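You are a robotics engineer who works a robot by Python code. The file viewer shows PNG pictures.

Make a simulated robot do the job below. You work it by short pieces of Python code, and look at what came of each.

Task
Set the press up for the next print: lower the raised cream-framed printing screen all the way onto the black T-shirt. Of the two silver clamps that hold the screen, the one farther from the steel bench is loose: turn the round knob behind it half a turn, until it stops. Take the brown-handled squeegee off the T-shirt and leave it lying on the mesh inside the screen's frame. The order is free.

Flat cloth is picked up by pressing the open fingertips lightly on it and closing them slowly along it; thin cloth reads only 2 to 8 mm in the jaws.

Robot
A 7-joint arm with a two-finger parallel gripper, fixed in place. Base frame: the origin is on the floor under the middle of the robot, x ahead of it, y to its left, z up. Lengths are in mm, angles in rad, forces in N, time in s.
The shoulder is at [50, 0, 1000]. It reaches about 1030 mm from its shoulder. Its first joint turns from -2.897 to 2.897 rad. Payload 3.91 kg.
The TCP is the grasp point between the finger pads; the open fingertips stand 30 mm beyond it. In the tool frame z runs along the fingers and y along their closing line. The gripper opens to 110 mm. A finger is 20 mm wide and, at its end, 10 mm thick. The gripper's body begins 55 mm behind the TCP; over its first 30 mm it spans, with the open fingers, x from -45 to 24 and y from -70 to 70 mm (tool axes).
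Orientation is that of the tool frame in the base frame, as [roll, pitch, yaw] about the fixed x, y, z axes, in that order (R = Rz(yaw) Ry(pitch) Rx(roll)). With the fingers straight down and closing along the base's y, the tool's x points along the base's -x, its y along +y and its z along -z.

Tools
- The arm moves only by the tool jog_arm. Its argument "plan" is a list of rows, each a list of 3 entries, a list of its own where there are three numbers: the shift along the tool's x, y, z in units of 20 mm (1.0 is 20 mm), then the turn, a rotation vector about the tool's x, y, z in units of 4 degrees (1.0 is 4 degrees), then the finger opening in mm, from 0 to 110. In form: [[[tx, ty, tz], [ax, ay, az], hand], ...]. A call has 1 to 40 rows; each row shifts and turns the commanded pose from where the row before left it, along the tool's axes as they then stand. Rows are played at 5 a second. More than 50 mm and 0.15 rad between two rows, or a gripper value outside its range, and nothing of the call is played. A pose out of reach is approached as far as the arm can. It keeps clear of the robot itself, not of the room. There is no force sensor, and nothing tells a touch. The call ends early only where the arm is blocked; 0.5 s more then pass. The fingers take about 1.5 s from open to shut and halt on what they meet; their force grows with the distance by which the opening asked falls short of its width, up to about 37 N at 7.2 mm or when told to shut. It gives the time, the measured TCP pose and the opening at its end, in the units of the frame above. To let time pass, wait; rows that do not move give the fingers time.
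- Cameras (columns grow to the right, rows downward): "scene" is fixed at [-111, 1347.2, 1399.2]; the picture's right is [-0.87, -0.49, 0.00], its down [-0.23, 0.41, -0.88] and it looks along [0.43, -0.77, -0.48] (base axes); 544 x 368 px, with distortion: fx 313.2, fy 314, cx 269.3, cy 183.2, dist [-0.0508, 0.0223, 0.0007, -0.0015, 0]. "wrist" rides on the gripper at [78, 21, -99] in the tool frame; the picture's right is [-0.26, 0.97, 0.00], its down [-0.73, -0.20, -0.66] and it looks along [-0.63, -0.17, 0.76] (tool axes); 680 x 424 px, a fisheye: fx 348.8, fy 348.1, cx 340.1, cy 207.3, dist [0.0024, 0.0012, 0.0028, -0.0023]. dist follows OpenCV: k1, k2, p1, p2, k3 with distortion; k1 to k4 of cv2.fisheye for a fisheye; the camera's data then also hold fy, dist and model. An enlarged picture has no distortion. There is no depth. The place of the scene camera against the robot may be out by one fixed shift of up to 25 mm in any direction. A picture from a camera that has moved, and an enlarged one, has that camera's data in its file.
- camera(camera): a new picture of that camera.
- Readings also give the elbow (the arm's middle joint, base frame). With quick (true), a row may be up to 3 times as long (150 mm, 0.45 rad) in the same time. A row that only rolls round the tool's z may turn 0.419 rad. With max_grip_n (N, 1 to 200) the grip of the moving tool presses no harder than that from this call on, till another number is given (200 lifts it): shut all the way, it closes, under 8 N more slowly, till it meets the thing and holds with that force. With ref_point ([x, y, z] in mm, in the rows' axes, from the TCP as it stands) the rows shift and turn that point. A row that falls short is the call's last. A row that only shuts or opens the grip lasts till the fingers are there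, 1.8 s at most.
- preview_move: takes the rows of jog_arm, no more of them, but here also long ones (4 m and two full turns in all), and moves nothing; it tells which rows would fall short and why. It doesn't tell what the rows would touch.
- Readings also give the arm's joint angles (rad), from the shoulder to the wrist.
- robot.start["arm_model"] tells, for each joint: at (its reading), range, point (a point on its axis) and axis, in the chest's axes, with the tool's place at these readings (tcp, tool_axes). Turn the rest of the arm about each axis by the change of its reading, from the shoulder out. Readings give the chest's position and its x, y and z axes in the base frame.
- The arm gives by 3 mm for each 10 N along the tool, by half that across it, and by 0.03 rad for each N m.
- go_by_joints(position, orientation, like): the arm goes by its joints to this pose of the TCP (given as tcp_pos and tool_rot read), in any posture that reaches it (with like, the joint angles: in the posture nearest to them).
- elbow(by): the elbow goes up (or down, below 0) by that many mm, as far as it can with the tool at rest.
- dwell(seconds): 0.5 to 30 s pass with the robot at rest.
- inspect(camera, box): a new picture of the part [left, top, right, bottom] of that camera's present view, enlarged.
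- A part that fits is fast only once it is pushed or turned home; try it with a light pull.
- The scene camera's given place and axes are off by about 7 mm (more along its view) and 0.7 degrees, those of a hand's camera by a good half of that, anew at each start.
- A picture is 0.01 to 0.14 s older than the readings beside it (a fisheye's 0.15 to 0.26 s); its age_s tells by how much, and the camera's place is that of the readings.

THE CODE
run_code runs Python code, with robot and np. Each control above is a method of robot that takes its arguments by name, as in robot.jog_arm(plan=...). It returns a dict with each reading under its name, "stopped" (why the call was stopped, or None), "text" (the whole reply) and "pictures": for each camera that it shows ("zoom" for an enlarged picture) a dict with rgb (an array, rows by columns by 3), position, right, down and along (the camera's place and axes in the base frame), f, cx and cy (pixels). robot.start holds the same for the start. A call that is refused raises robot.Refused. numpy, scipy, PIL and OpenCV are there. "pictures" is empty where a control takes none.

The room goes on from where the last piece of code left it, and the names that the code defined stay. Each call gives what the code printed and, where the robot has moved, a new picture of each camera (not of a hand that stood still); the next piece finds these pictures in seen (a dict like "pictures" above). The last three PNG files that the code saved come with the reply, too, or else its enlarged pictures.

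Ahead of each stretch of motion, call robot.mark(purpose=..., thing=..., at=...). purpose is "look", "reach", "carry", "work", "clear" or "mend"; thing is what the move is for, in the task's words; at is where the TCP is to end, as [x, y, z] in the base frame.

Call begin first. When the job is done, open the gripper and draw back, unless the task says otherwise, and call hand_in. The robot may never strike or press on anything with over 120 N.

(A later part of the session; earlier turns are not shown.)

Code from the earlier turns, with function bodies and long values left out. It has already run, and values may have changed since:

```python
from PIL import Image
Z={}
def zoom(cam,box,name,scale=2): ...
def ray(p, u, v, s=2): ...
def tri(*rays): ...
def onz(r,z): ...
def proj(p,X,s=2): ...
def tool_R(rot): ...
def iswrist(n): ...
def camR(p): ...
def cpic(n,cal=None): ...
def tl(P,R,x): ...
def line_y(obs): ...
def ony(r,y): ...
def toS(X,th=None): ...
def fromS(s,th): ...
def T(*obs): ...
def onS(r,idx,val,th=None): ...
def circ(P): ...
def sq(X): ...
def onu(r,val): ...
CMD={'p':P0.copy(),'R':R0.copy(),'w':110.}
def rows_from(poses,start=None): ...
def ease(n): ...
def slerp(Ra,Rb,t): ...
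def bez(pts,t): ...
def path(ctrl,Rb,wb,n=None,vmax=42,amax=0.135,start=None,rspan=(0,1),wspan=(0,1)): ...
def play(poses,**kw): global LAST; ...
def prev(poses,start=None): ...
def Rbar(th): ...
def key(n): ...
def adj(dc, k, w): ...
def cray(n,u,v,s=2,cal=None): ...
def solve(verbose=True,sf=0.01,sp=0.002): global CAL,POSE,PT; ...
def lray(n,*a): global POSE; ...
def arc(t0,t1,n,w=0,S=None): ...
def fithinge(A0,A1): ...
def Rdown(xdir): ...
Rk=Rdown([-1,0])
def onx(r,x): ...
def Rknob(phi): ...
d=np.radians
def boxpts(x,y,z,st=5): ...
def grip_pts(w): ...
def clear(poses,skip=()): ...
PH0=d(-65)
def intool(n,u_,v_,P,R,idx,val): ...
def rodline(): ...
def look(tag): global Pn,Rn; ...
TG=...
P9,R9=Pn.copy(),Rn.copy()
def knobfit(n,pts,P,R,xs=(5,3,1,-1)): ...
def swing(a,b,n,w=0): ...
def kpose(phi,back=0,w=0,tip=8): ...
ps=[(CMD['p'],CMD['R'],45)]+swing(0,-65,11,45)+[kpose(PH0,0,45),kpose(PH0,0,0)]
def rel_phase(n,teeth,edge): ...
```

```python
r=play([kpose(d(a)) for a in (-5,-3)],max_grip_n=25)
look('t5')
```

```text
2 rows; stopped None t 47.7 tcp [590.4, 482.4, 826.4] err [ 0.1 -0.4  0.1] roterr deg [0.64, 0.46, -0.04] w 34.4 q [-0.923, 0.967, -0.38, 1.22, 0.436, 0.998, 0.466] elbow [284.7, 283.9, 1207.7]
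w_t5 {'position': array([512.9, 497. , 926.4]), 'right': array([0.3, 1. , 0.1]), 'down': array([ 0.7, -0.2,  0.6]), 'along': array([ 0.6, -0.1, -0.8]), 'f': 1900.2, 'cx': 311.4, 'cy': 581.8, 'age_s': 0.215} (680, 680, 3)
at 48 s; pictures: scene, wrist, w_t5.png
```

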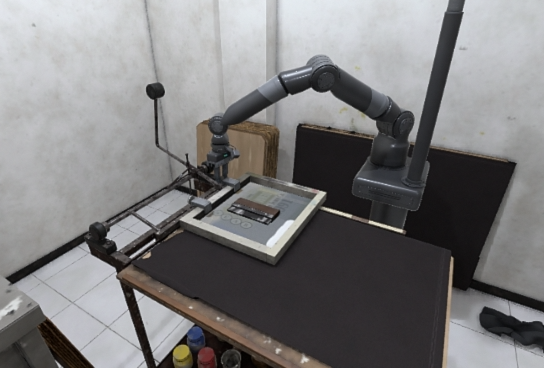

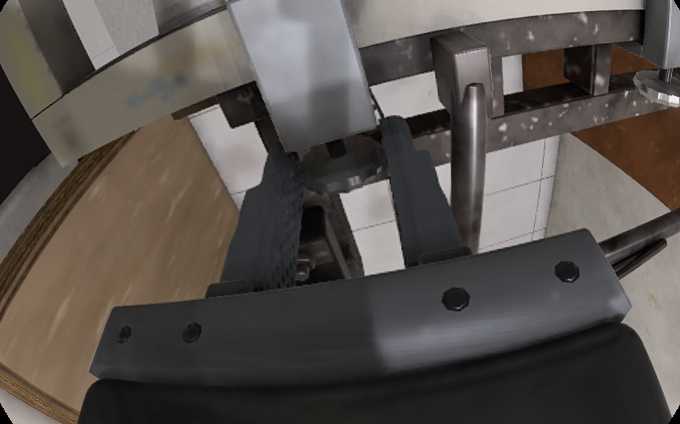

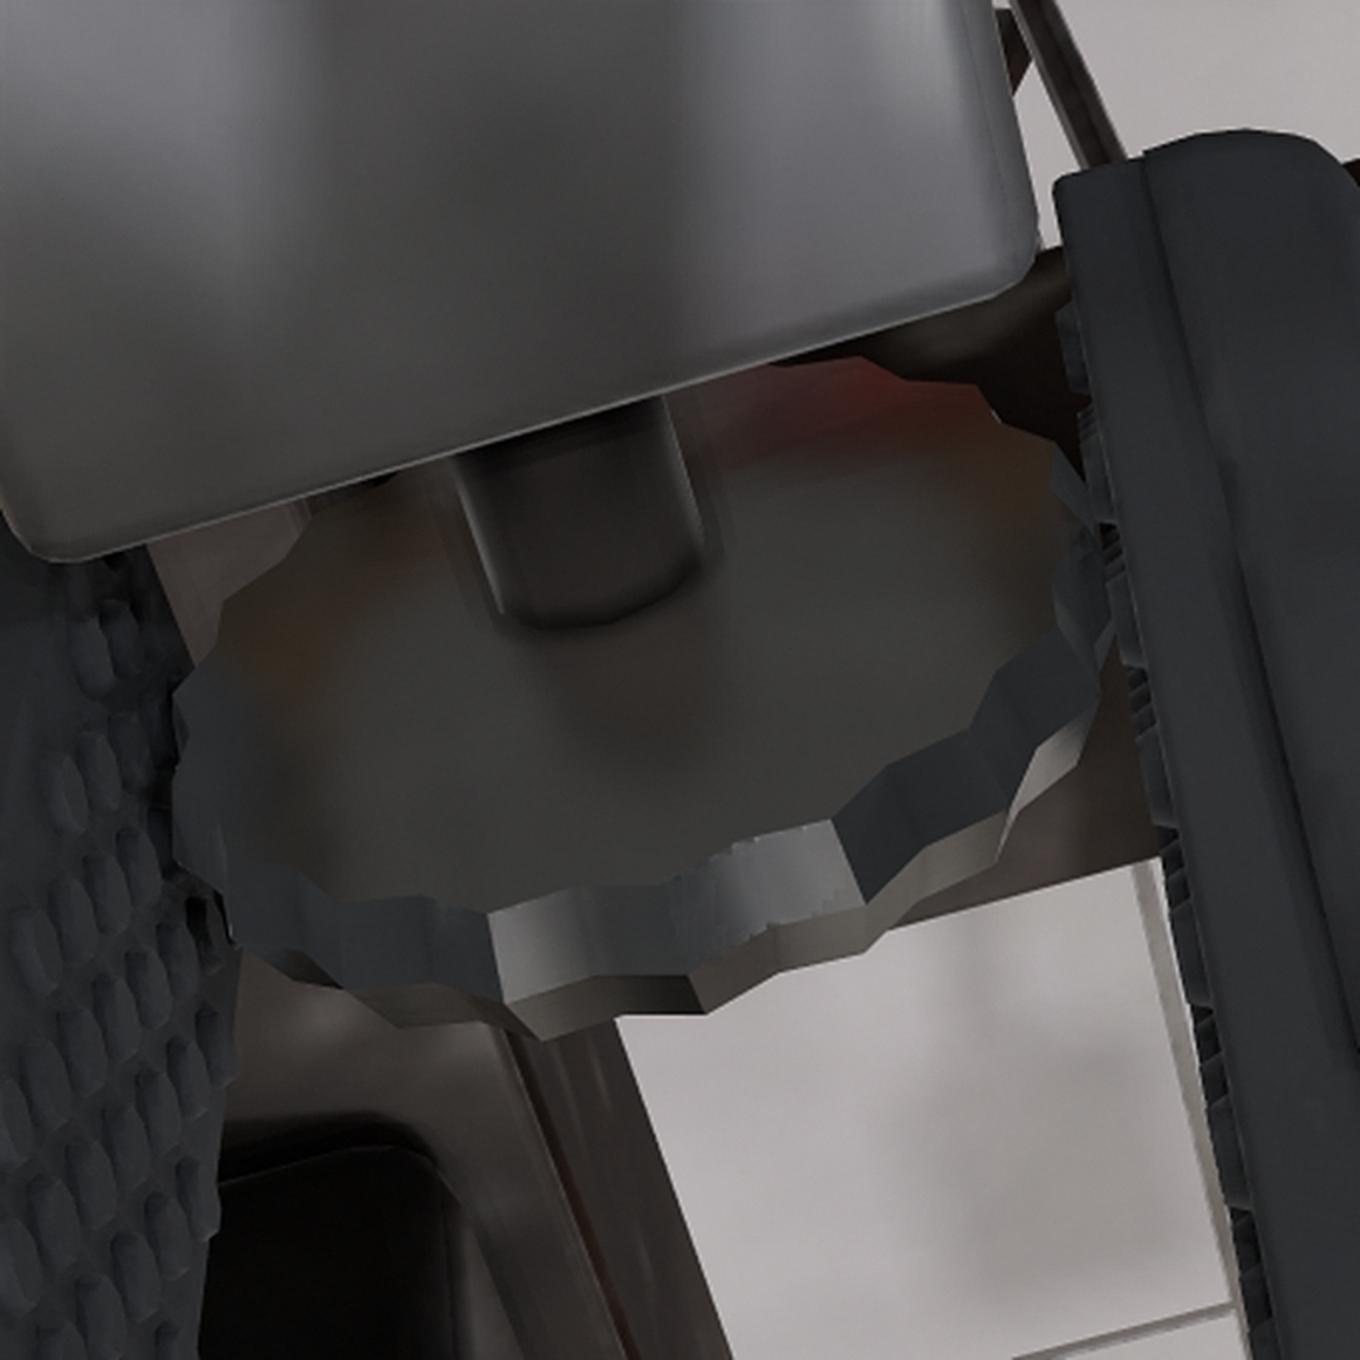

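```python
rel_phase('w_t5',[(489,913),(832,820),(971,728),(975,385),(860,356),(1056,443),(174,694),(222,605)],[(120,552),(980,300)])
pc,Rc_=CMD['p'].copy(),CMD['R'].copy()
end=np.array([530.,450.,990.])
robot.mark(purpose='clear',thing='round knob behind the loose clamp',at=end.tolist())
ps=[(pc,Rc_,45)]+path([pc-Rc_[:,2]*70,pc-Rc_[:,2]*130,end],Rk,80,start=(pc,Rc_,45),wspan=(0.45,1),rspan=(0.3,1),vmax=32)
print(clear(ps[1:]))
r=play(ps)
zoom('scene',[170,160,340,280],'s_end')
zoom('scene',[262,225,322,285],'s_gap3')
zoom('wrist',[300,120,460,260],'w_end')
```

```text
w_t5 teeth in hand 5.5 hand vs clamp -6.0 knob vs clamp mod 20 -0.5 r 17.1
{'clamp': 7.3, 'holder': 21.4, 'block': 13.3, 'rod': 7.9}
8 rows; stopped None t 50.2 tcp [530.2, 448.9, 988.0] err [ 0.2 -1.1 -2. ] roterr deg [0.38, 0.17, 0.09] w 79.3 q [-1.056, 0.663, -0.483, 1.37, 0.319, 1.182, 0.541] elbow [206.1, 242.2, 1309.6]
s_end {'position': array([-111. , 1347.2, 1399.2]), 'right': array([-0.9, -0.5,  0. ]), 'down': array([-0.2,  0.4, -0.9]), 'along': array([ 0.4, -0.8, -0.5]), 'f': 964.6, 'cx': 316.0, 'cy': 71.5, 'age_s': 0.07} (371, 544, 3)
s_gap3 {'position': array([-111. , 1347.2, 1399.2]), 'right': array([-0.9, -0.5,  0. ]), 'down': array([-0.2,  0.4, -0.9]), 'along': array([ 0.4, -0.8, -0.5]), 'f': 1922.6, 'cx': 131.3, 'cy': -256.0, 'age_s': 0.07} (371, 544, 3)
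w_end {'position': array([ 452.4,  469.4, 1086.3]), 'right': array([0.3, 1. , 0. ]), 'down': array([ 0.7, -0.2,  0.7]), 'along': array([ 0.6, -0.2, -0.8]), 'f': 1405.4, 'cx': 165.6, 'cy': 415.5, 'age_s': 0.24} (680, 680, 3)
at 50 s; pictures: scene, wrist, s_end.png, s_gap3.png, w_end.png
```

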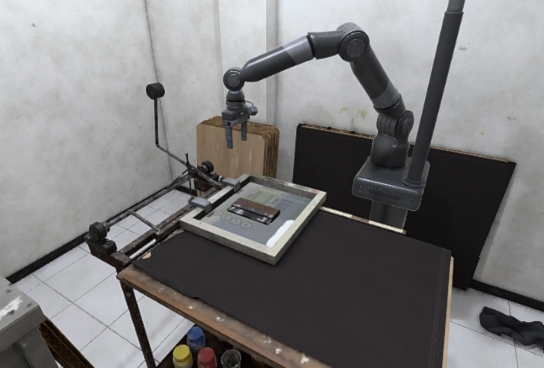

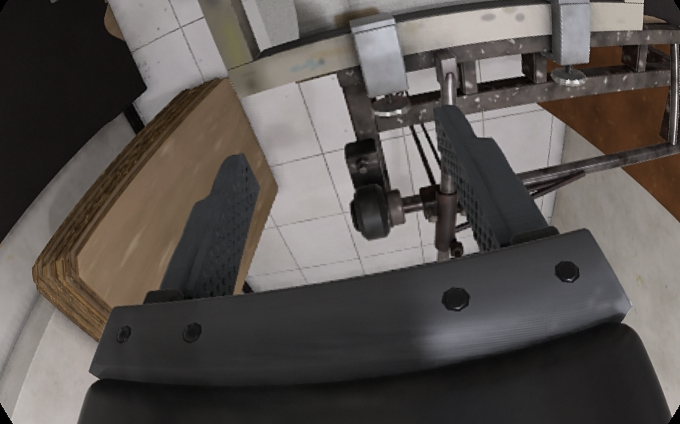

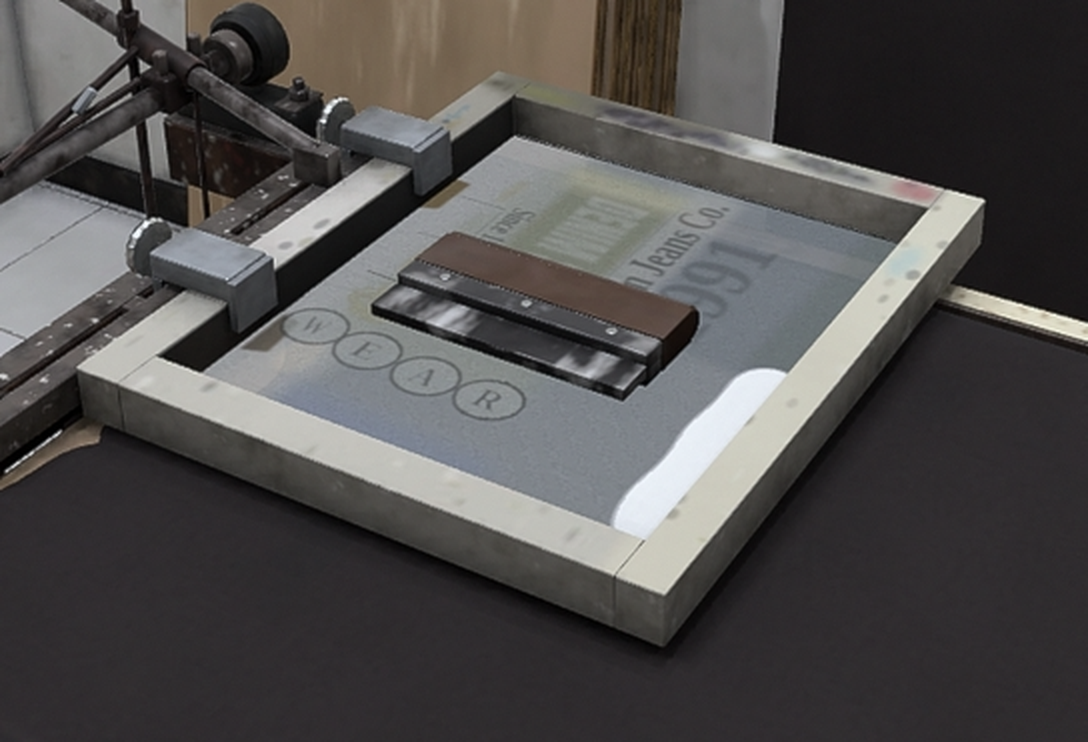

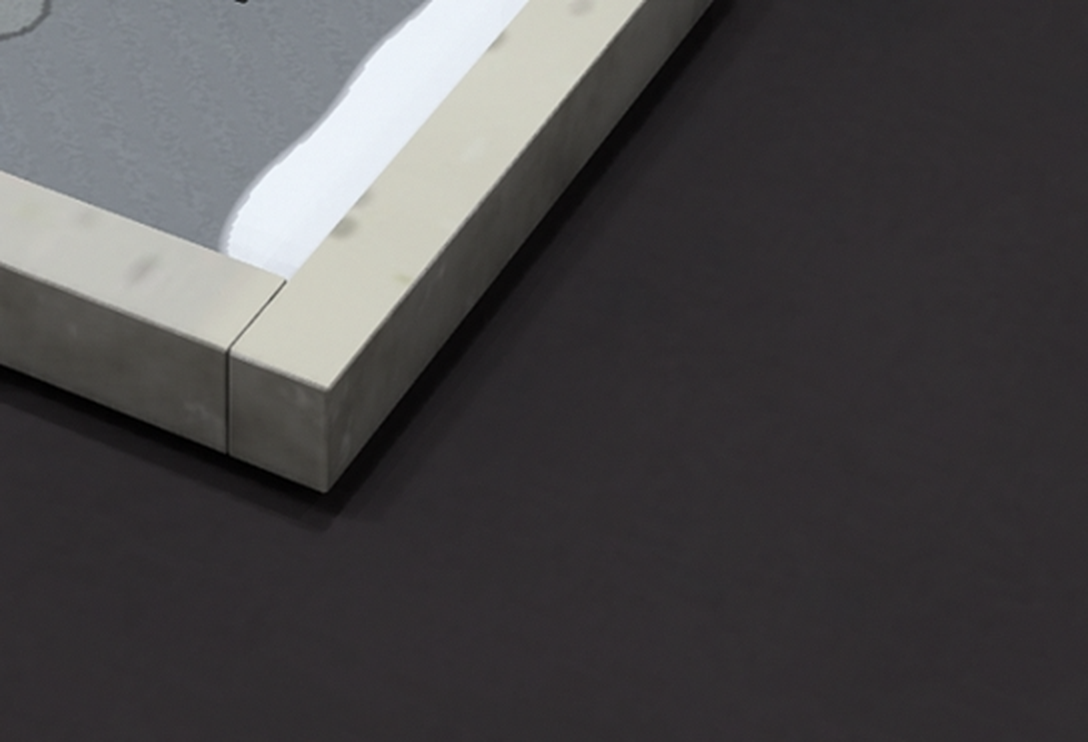

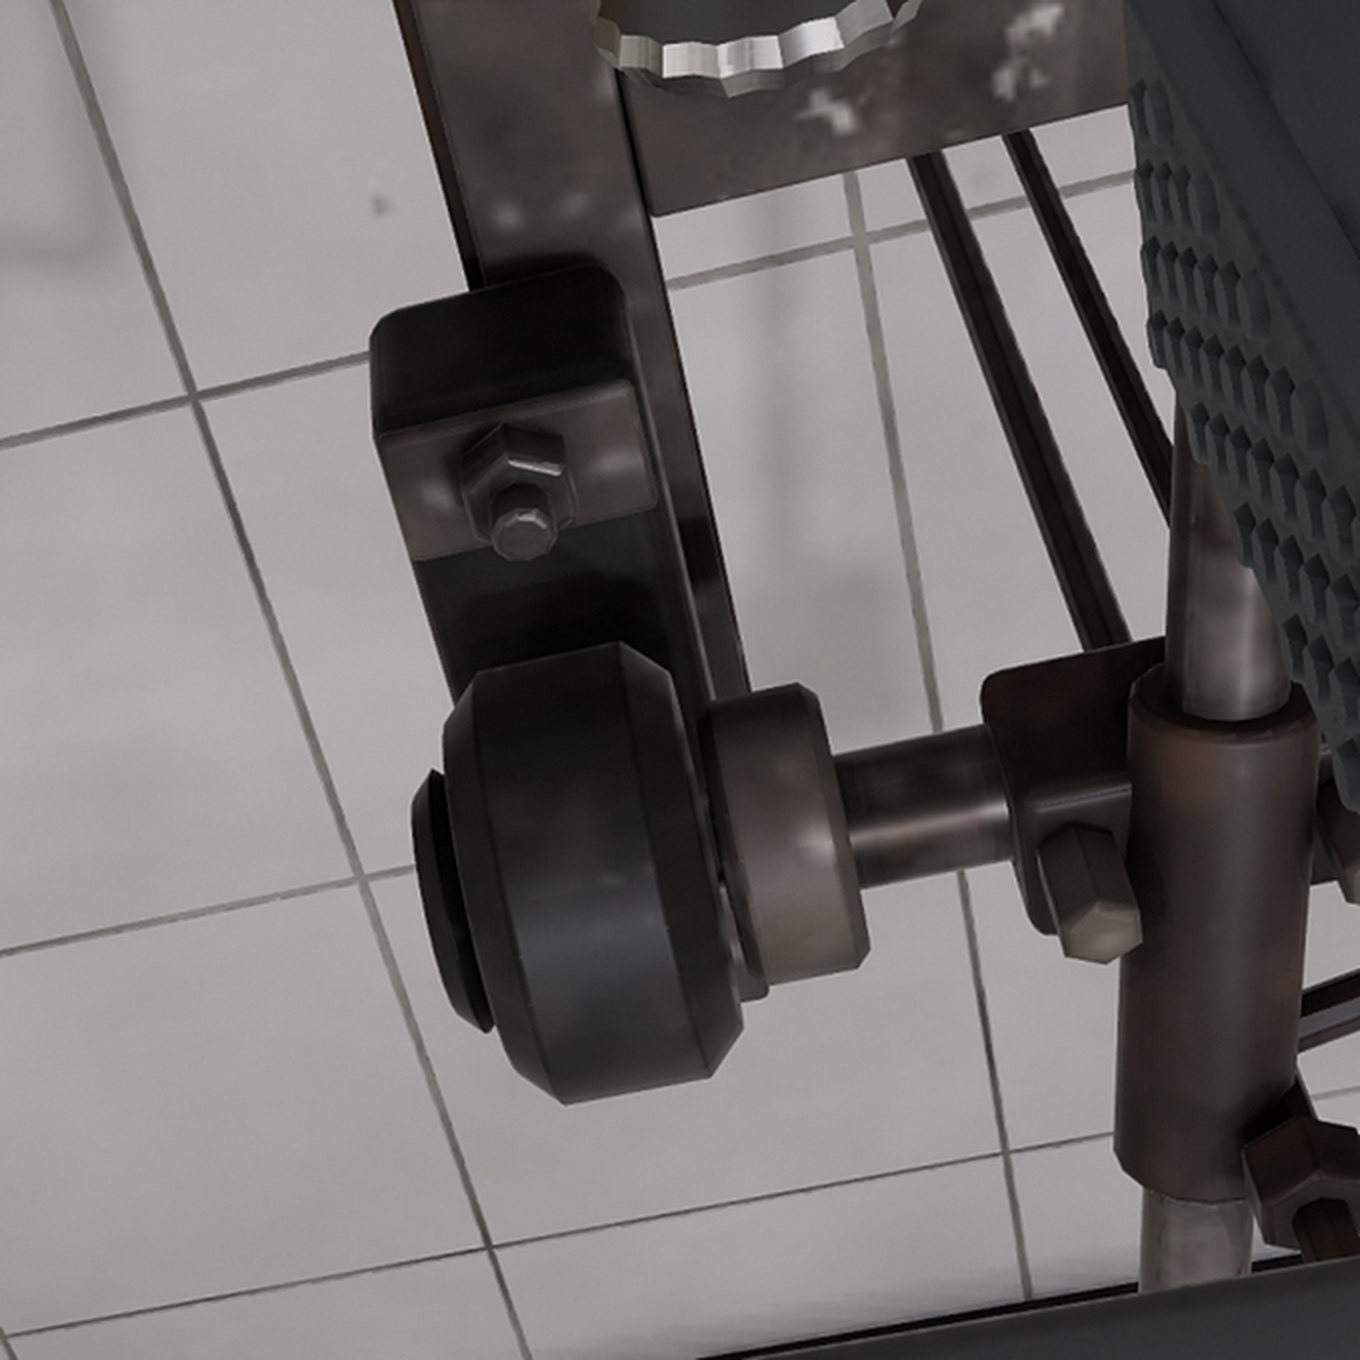

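```python
zoom('scene',[195,160,250,200],'s_kn_end')
zoom('wrist',[360,72,425,135],'w_kend')
a=Z['s_kn']['rgb'][130:230,215:305];b=Z['s_kn_end']['rgb'][130:230,215:305]
Image.fromarray(np.hstack([a,b])).resize((1080,600),Image.LANCZOS).save('cmp.png')
```

```text
s_kn_end {'position': array([-111. , 1347.2, 1399.2]), 'right': array([-0.9, -0.5,  0. ]), 'down': array([-0.2,  0.4, -0.9]), 'along': array([ 0.4, -0.8, -0.5]), 'f': 2906.2, 'cx': 706.8, 'cy': 215.6, 'age_s': 0.07} (371, 544, 3)
w_kend {'position': array([ 452.4,  469.4, 1086.3]), 'right': array([0.3, 1. , 0. ]), 'down': array([ 0.7, -0.2,  0.7]), 'along': array([ 0.6, -0.2, -0.8]), 'f': 2536.7, 'cx': -65.9, 'cy': 1137.7, 'age_s': 0.24} (680, 680, 3)
at 50 s; pictures: s_kn_end.png, w_kend.png, cmp.png
```

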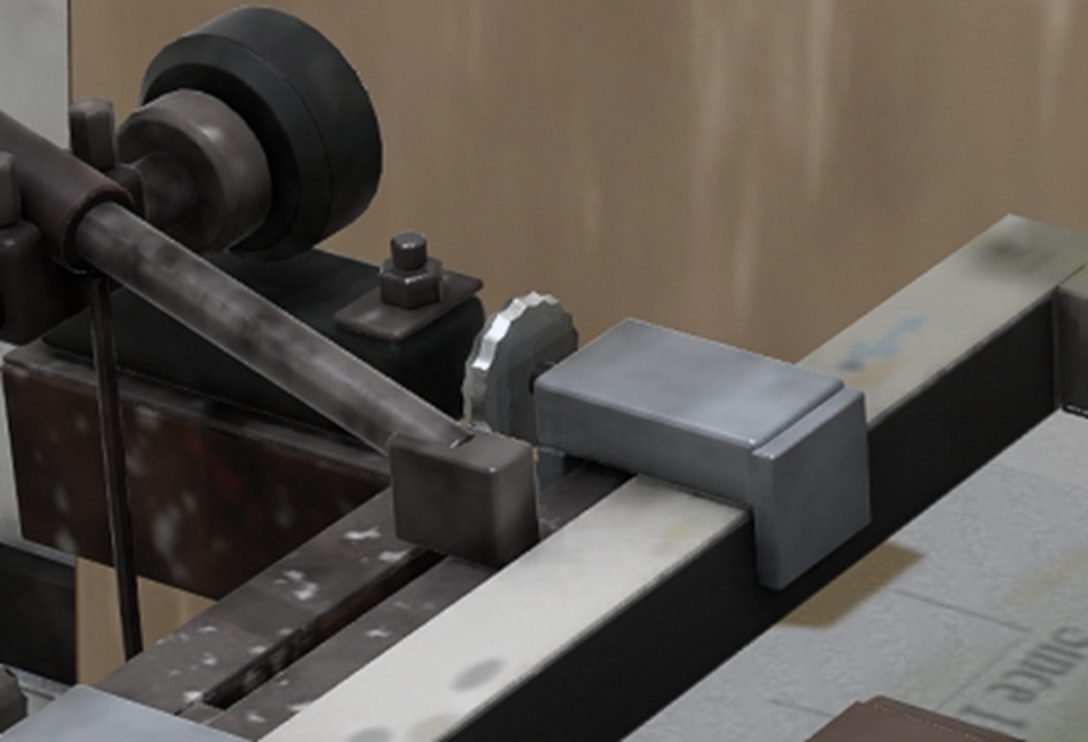

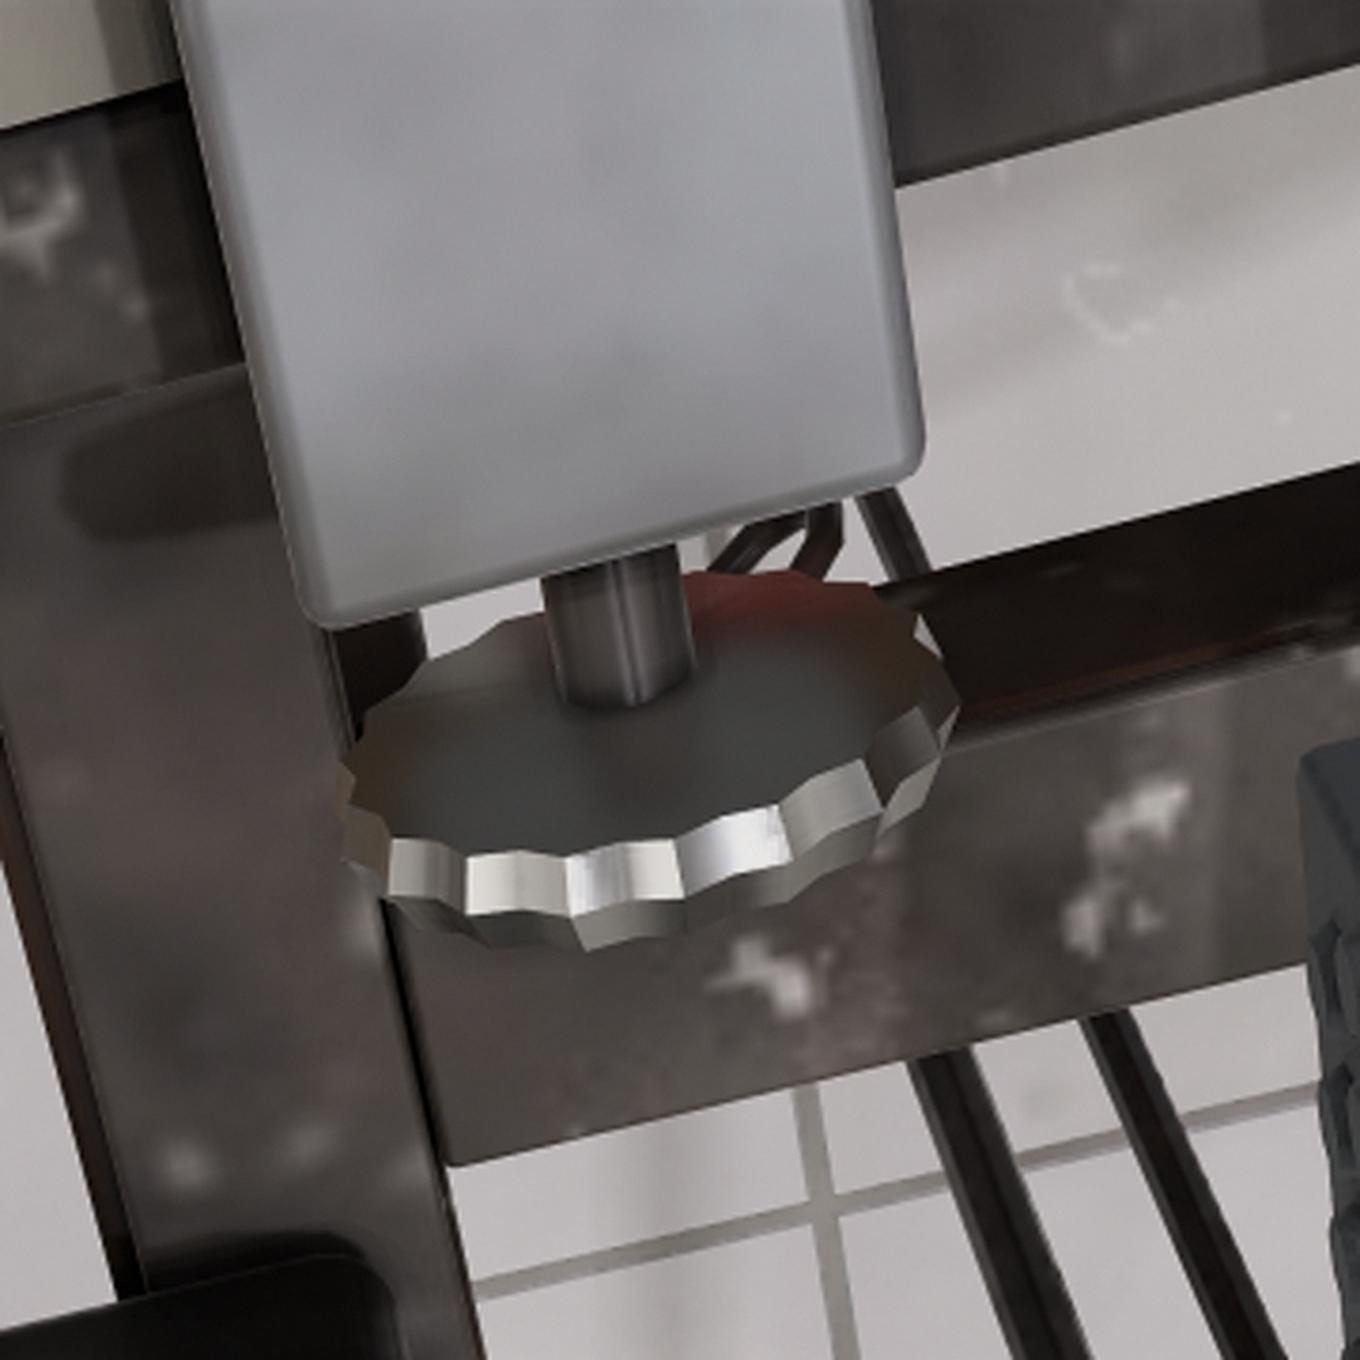

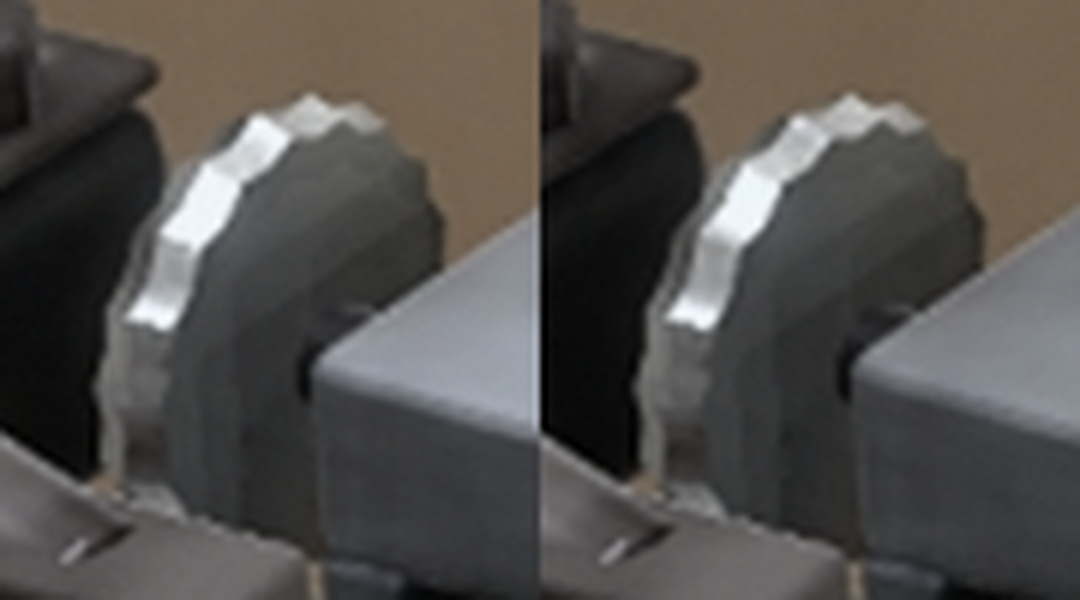

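Request:
hand_in()

```text
Handed in.
```

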